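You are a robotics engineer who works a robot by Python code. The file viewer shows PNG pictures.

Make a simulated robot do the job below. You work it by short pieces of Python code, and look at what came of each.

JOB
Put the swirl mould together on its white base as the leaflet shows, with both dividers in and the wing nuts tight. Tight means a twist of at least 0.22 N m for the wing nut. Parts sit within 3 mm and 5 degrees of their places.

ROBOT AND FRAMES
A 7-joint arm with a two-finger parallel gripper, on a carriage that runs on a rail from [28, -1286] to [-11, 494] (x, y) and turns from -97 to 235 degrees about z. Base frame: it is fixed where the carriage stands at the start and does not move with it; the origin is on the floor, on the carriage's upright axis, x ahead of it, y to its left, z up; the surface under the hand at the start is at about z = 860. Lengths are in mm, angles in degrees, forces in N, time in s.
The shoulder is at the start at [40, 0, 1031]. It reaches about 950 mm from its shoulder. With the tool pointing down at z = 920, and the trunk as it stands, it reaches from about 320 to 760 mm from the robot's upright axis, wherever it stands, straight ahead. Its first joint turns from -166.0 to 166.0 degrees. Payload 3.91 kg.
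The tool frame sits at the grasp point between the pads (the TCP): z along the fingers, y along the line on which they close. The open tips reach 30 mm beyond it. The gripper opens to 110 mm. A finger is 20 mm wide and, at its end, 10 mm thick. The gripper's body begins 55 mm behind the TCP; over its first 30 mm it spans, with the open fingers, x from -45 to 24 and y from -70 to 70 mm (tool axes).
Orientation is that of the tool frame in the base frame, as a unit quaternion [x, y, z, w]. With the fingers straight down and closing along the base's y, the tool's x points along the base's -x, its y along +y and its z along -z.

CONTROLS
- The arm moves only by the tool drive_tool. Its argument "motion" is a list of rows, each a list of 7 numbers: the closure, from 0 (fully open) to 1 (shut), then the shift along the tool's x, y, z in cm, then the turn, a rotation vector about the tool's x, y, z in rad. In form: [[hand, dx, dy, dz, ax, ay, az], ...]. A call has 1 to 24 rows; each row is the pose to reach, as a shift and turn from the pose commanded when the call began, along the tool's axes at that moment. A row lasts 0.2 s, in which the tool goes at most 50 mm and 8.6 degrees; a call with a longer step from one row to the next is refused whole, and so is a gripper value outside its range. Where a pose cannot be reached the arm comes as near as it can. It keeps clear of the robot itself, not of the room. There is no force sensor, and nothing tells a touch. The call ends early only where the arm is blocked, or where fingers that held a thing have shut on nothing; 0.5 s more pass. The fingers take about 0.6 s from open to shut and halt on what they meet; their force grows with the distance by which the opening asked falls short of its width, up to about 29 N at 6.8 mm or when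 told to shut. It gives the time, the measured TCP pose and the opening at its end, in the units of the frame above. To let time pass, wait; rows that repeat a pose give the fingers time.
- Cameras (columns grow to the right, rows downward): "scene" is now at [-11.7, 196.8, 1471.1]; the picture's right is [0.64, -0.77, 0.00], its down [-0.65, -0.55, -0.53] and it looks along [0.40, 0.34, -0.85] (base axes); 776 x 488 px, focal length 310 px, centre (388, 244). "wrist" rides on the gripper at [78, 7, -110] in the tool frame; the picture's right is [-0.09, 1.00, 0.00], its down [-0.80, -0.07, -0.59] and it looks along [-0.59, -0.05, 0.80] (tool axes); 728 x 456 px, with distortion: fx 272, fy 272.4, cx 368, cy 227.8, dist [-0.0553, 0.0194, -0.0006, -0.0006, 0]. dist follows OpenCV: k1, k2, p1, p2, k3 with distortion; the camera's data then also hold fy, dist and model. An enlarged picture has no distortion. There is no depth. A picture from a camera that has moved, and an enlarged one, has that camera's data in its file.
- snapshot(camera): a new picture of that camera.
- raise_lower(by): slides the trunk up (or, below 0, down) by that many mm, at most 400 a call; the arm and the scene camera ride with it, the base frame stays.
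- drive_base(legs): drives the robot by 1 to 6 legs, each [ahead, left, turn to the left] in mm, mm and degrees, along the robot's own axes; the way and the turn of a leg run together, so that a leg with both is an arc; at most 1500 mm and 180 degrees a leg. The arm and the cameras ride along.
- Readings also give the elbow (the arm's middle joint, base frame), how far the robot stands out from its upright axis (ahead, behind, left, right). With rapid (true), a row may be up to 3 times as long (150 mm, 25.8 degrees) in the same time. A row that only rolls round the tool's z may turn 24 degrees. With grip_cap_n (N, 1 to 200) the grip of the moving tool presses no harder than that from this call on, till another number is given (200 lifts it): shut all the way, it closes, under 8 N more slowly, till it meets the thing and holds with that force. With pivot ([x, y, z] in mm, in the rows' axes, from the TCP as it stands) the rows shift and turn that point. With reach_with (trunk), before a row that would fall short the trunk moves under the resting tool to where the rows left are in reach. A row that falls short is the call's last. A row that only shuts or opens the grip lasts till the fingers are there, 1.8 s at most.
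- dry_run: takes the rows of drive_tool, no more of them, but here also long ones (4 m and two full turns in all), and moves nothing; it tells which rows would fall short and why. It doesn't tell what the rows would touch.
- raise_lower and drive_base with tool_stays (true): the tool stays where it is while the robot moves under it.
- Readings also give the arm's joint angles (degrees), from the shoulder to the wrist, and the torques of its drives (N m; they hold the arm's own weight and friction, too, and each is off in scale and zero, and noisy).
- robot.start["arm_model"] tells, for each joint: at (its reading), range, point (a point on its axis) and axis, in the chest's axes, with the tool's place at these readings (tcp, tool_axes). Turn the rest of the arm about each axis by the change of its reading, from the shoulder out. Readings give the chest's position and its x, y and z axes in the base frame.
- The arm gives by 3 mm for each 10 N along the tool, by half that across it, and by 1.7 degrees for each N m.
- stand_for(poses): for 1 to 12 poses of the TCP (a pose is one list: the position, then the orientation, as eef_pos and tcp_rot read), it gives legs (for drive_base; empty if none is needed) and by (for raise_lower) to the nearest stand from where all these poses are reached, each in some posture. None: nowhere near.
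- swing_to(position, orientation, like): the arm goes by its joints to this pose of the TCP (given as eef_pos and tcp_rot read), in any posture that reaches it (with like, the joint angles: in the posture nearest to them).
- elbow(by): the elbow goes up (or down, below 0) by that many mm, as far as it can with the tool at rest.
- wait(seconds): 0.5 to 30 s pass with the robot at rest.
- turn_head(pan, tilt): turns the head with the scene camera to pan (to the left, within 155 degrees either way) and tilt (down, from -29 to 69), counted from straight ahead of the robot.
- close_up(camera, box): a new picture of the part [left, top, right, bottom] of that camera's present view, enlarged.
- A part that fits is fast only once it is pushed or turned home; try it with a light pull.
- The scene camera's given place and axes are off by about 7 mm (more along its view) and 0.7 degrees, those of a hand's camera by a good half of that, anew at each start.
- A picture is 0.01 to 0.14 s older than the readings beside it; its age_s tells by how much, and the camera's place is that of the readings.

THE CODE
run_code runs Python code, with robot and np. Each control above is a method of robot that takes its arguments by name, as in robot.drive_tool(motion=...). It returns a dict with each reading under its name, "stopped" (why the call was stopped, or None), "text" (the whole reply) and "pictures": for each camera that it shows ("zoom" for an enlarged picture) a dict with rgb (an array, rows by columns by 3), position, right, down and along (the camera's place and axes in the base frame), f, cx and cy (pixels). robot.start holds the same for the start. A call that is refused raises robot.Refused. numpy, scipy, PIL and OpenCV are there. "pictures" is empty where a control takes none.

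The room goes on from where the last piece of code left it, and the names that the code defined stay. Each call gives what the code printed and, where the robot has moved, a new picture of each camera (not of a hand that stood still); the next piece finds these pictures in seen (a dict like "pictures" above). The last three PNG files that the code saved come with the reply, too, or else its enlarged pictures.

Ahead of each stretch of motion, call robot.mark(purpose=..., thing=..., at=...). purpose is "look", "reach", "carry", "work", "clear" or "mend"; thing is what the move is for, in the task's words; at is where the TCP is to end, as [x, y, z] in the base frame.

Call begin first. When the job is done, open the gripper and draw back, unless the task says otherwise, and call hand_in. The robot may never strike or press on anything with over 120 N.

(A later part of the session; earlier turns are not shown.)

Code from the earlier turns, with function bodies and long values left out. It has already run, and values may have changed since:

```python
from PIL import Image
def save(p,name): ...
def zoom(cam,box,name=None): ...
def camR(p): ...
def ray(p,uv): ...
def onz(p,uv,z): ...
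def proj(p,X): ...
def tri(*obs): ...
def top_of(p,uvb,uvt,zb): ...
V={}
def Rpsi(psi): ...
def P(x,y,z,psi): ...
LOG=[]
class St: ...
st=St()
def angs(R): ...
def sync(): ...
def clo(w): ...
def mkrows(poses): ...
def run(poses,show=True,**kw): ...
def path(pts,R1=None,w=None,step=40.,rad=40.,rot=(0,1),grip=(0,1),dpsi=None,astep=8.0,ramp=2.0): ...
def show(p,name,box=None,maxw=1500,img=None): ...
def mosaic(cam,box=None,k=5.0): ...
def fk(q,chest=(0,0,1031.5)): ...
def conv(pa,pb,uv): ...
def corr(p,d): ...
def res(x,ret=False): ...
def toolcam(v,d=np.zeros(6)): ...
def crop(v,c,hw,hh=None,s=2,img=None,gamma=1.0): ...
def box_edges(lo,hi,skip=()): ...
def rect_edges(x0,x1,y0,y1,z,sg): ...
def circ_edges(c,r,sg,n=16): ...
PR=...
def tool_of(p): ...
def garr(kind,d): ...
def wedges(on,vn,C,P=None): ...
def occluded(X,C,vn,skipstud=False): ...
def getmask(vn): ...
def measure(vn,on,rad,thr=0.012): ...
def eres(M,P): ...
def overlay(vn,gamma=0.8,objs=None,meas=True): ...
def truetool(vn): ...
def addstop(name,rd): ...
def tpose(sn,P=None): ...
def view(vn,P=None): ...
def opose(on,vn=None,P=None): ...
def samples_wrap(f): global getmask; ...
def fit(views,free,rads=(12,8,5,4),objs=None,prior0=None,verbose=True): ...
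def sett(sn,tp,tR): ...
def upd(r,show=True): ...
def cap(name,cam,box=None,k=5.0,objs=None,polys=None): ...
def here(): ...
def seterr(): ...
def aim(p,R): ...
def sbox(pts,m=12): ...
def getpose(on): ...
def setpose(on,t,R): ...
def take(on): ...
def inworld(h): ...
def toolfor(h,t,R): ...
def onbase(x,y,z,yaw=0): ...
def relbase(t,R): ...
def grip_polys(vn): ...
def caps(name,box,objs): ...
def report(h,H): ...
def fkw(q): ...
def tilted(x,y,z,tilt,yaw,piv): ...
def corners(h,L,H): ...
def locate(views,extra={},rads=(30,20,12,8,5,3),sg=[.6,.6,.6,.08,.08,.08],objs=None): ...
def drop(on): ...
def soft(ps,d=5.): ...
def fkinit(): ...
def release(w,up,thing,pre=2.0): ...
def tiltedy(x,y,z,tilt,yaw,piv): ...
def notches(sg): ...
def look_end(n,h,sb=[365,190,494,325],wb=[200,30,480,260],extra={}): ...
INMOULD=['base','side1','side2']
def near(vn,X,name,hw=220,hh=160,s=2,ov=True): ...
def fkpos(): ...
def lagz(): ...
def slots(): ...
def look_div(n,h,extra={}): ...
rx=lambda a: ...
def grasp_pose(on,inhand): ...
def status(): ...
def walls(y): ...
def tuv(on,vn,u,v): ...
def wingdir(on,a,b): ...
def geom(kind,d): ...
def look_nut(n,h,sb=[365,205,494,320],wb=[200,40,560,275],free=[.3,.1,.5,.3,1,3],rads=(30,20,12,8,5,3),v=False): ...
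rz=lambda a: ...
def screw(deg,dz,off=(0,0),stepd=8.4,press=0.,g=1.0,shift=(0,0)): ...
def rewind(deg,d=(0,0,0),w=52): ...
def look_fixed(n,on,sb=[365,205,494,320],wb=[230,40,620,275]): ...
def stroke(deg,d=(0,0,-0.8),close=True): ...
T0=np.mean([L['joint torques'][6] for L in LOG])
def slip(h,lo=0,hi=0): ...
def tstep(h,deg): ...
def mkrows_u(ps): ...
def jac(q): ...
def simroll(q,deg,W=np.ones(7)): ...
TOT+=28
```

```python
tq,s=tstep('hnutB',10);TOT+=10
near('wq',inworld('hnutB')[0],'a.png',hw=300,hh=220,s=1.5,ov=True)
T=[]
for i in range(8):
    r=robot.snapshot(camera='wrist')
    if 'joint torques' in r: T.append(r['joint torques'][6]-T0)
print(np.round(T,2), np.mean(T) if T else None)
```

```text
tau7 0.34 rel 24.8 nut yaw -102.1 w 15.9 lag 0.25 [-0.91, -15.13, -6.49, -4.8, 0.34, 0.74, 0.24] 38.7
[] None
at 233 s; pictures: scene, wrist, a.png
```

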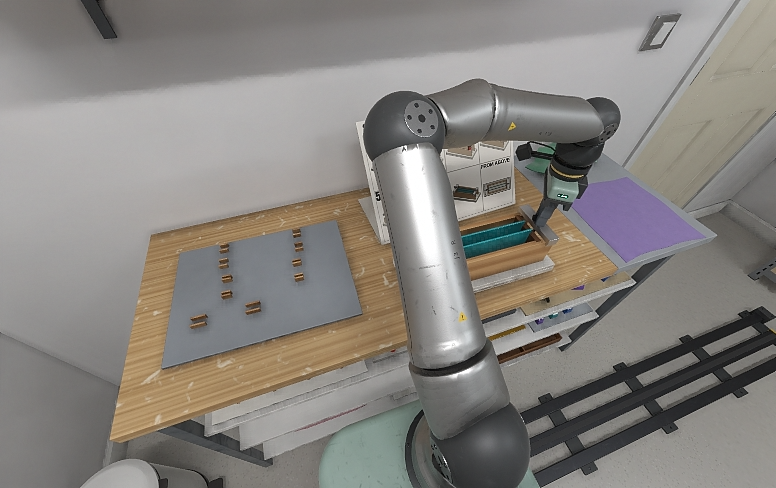

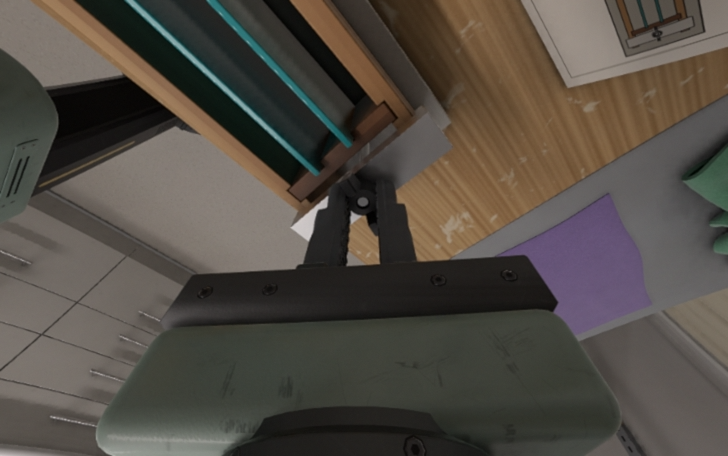

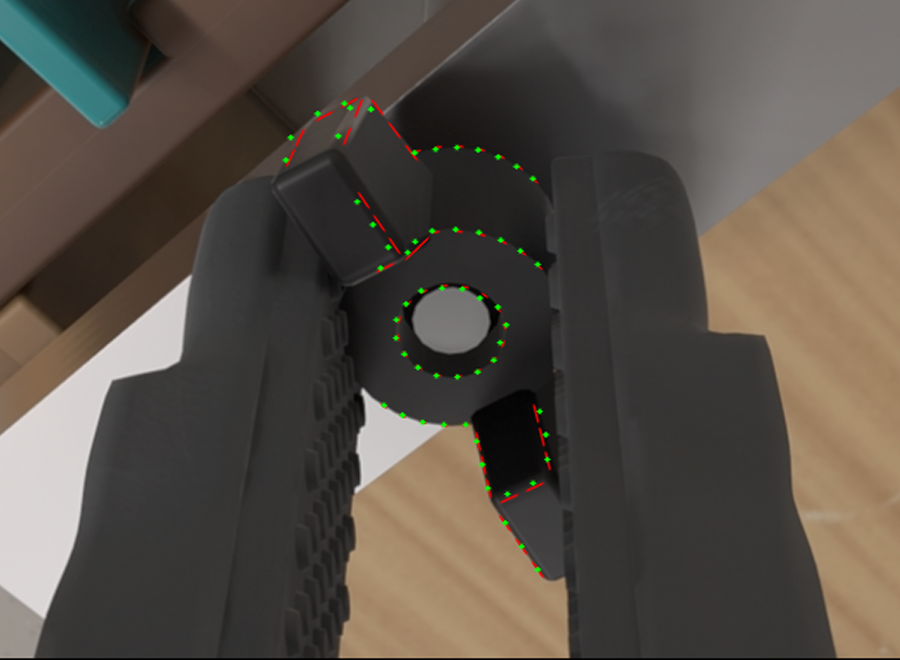

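```python
tq,s=tstep('hnutB',5);TOT+=5
near('wq',inworld('hnutB')[0],'a.png',hw=300,hh=220,s=1.5,ov=True)
look_nut(84,'hnutB',sb=None,wb=[130,0,490,275],free=[.2,.05,.5,.3,1,3])
print(st.r['elbow'])
```

```text
tau7 0.37 rel 25.1 nut yaw -106.4 w 15.9 lag 0.69 [-0.81, -15.1, -6.44, -4.18, 0.36, 0.71, 0.27] 42.7
t.n113 [-0.24 -1.02 -2.14 -0.09  0.03 -0.15] +- [0.06 0.08 0.13 0.06 0.04 0.03]
hnutB [ -1.03  -0.01 -18.63  -0.16   0.28  25.09] +- [0.15 0.04 0.27 0.28 0.51 0.38]
{'w84': (287, 342, 0.79)}
fit-fk [-0.25 -0.88 -0.03 -0.13 -0.03 -0.04]
err now [ 0.17 -4.46 -0.98] [-0.23  0.38  0.54]
top [   0.24 -144.77  101.08    0.74   -0.05 -106.37] bottom [   0.25 -144.59   87.08]
[330.6, 457.6, 1268.2]
at 234 s; pictures: scene, wrist, a.png
```

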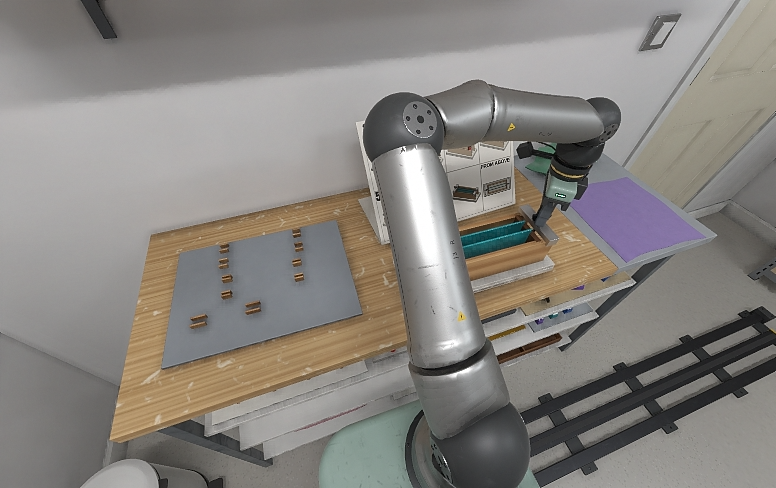

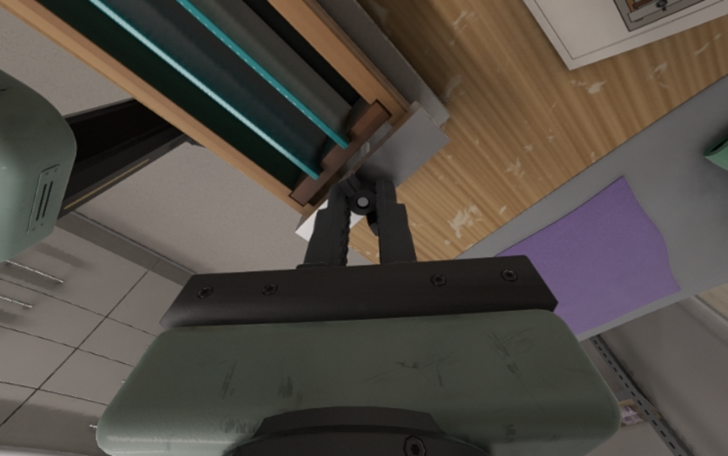

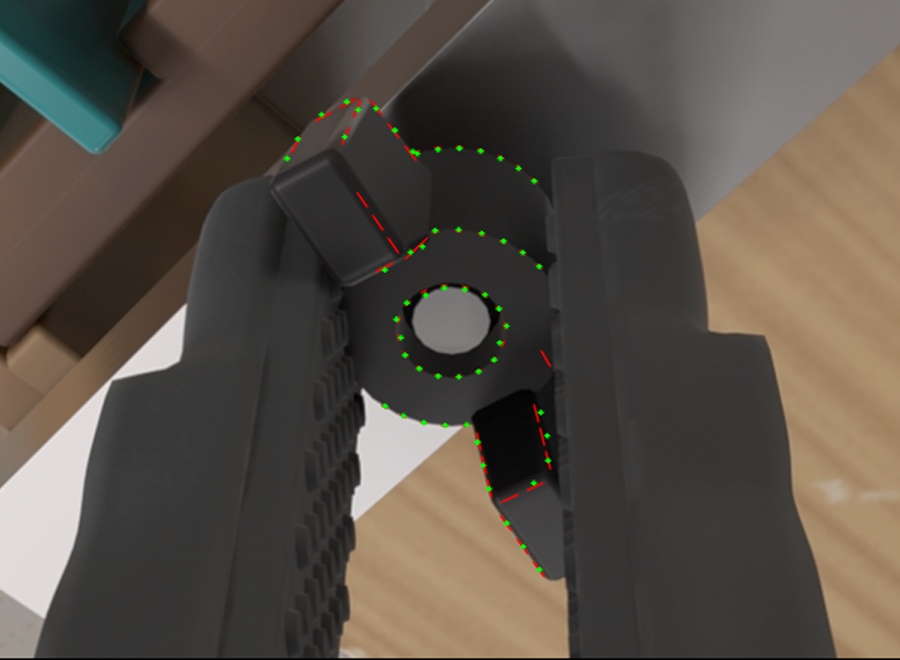

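```python
drop('nutB')
c=st.cp.copy();R=st.cR*rz(-1)
end=c+[-25,0,125]
robot.mark(purpose='clear',thing='second wing nut',at=[float(x) for x in end])
ps=[(c+[0,0,0.5],R,clo(34)),(c+[0,0,8],R,clo(40)),(c+[0,0,28],R,clo(55)),(c+[-5,0,58],R,clo(80)),(c+[-14,0,90],R,0.0),(c+[-22,0,114],R,0.0),(end,R,0.0)]
print(robot.dry_run(motion=mkrows(ps))['text'])
run(ps)
if 'nutB' not in INMOULD: INMOULD.append('nutB')
```

```text
every row is in reach
n114 t 235.8 stopped None read [ 343.1  108.2 1132.1] [   0.66   -0.08 -131.23] w 110.2 | cmd [ 341.19  110.84 1131.24] err [ 1.91 -2.64  0.86] [ 0.01  0.3  -0.05]
   q [-8.5, 43.1, -93.3, 93.4, 43.1, 90.5, 45.4] tau [-0.28, -12.39, -5.65, -5.52, 0.05, 0.17, -0.05] chest [-10.9, 460.0, 1031.6]
at 236 s; pictures: scene, wrist
```

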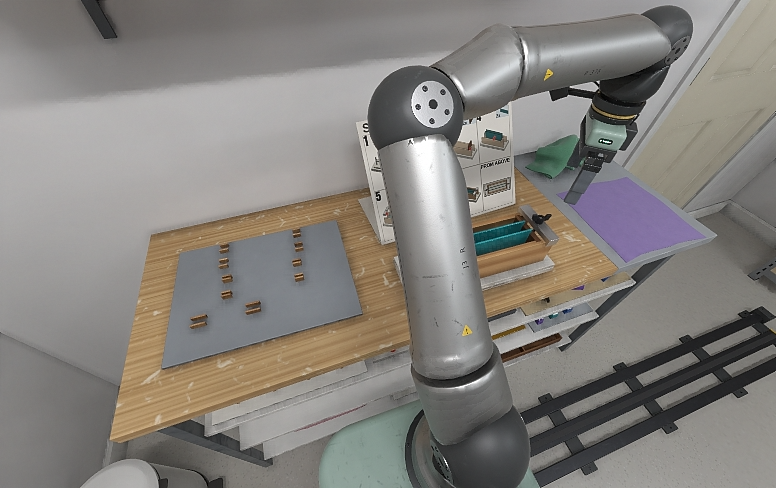

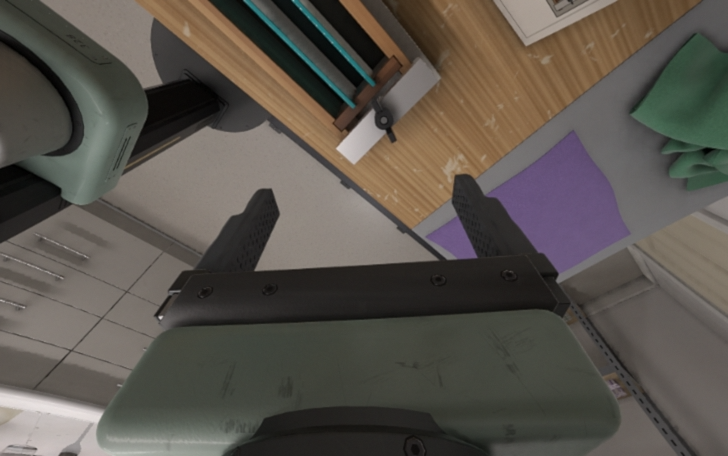

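```python
cap('w85','wrist',[190,0,470,180],objs=INMOULD)
caps('s85',[478,195,580,300],INMOULD)
p0={k:PR[k].copy() for k in INMOULD}
ex={k:[.5,.5,.5,.3,.3,.5] for k in ['bar1','bar2','end1','end2','div1','div2','side1','side2'] if relbase(*getpose(k))[1]<50}
ex['nutB']=[.3,.3,.5,.5,.5,8]
locate(['w85','s85'],ex)
status()
print('nutB yaw change',PR['nutB'][5]-p0['nutB'][5])
Image.fromarray(V['w85']['rgb']).save('a.png')
Image.fromarray(V['s85']['rgb']).resize((V['s85']['rgb'].shape[1]*2,V['s85']['rgb'].shape[0]*2),Image.BICUBIC).save('b.png')
import os;print([f for f in os.listdir('.') if not f[0].isdigit()])
```

```text
t.n114 [ 0.38  0.36 -0.47  0.07  0.06 -0.03] +- [0.24 0.25 0.34 0.06 0.06 0.06]
v.s85 [-0.16  0.03  0.36  0.01  0.01  0.01] +- [0.42 0.4  0.47 0.03 0.03 0.04]
bar1 [367.44 107.32 972.99  -0.07   0.09 -89.99] +- [0.15 0.15 0.26 0.27 0.23 0.12]
end1 [366.73 131.55 960.7    0.04  -0.16 -90.19] +- [0.15 0.15 0.3  0.14 0.24 0.18]
div1 [380.67 251.93 970.85  -0.09  -0.07  -0.17] +- [0.24 0.26 0.38 0.25 0.13 0.17]
div2 [353.43 252.07 970.73  -0.09   0.09  -0.13] +- [0.2  0.26 0.35 0.24 0.12 0.13]
side1 [411.29 251.84 960.78  -0.09  -0.32  -0.09] +- [0.32 0.21 0.39 0.23 0.29 0.19]
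side2 [322.96 252.24 960.79  -0.07  -0.1  179.85] +- [0.19 0.21 0.33 0.19 0.26 0.11]
nutB [ 366.95  107.51  986.93    0.55   -0.02 -106.31] +- [0.13 0.15 0.24 0.37 0.37 0.41]
{'w85': (332, 338, 0.46), 's85': (227, 230, 0.28)}
fit-fk [ 0.59 -0.34  0.88 -0.03 -0.04  0.01]
err now [ 2.29 -2.28  0.39] [ 0.08  0.35 -0.08]
side1 [44.06 -0.09 75.22 -0.08 -0.32  0.09]
side2 [ -44.26    0.04   75.23   -0.07   -0.1  -179.97]
end2 [ -0.09 119.9   75.23   0.36  -0.18  89.67]
end1 [  -0.13 -120.52   75.14    0.04   -0.16  -90.02]
div1 [13.45 -0.1  85.29 -0.09 -0.07  0.  ]
div2 [-13.8   -0.05  85.17  -0.09   0.09   0.04]
bar1 [   0.66 -144.75   87.43   -0.07    0.09  -89.82]
bar2 [ -0.65 143.55  87.69   0.04   0.25  90.18]
nutA [  0.11 144.13 101.27   0.11   0.04 -44.88]
nutB [   0.16 -144.56  101.37    0.55   -0.02 -106.14]
nutB yaw change 0.23225608656065333
['now.json', '.link', '.new', 'a.png', '.mark', 'c.png', '.shown', 'printed.txt', 'pics', 'b.png']
at 236 s; pictures: a.png, b.png
```

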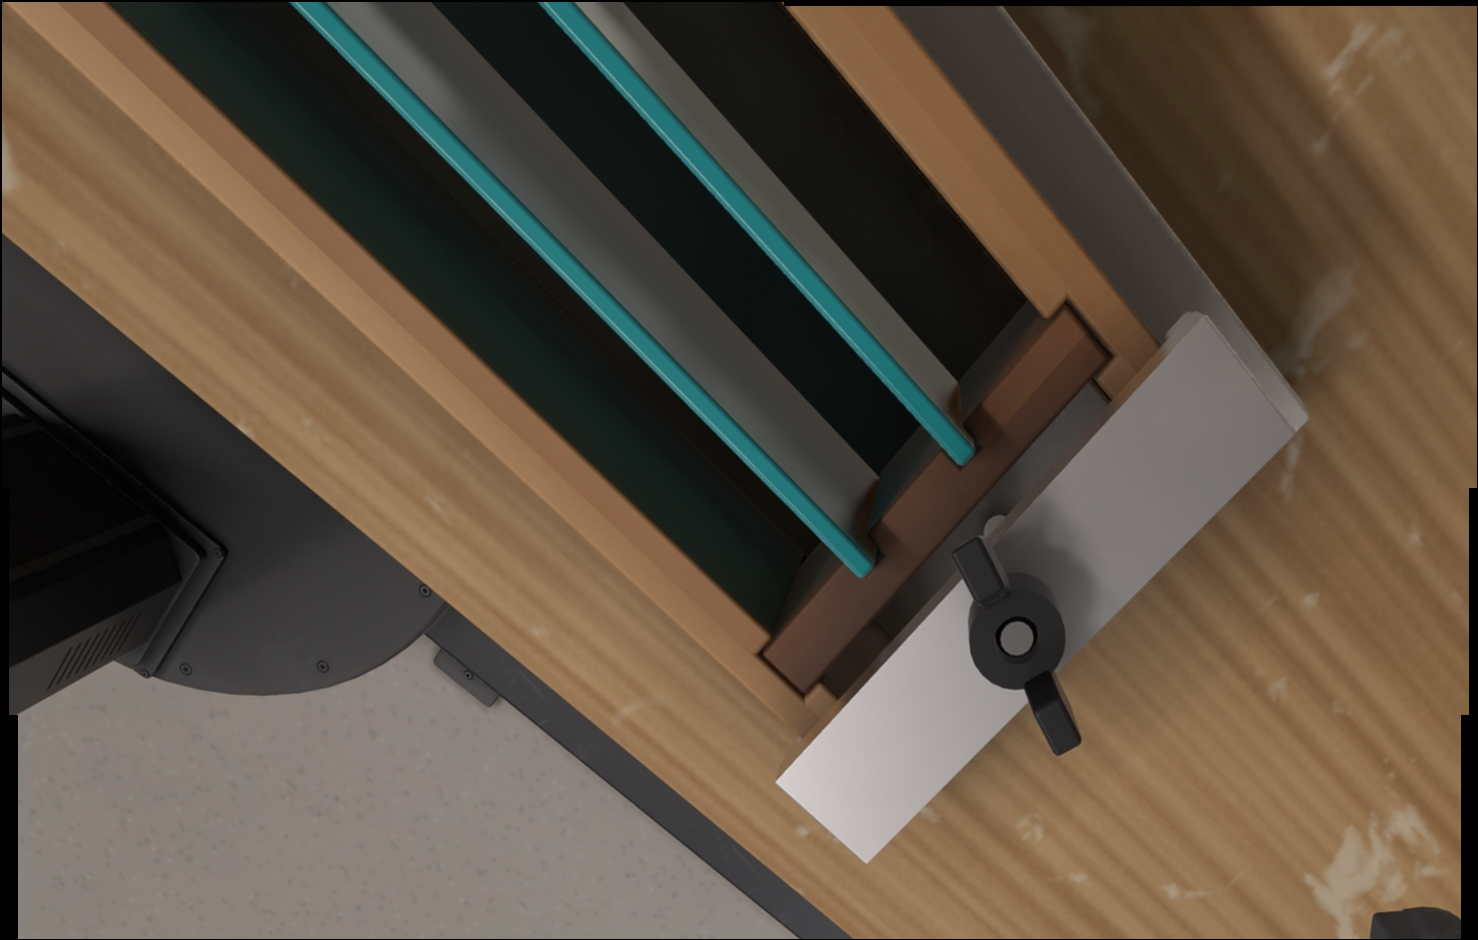

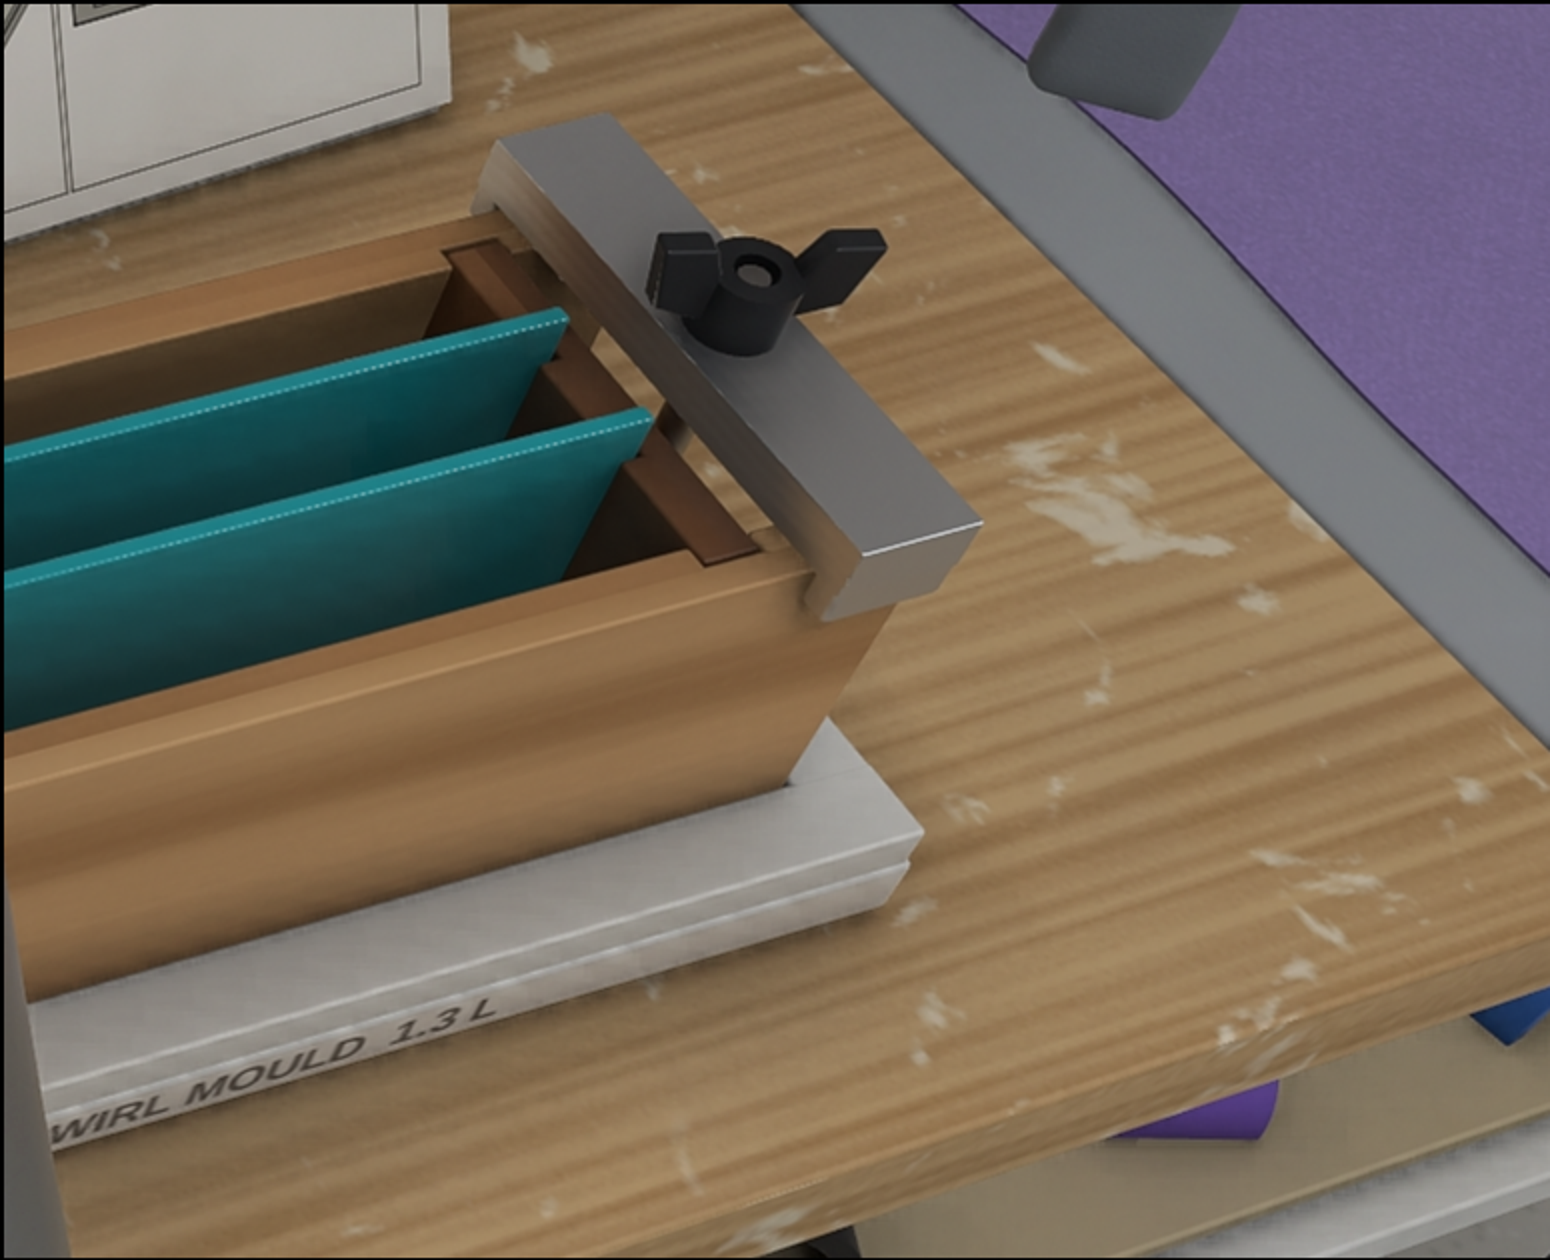

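Request:
hand_in()

```text
Handed in.
```

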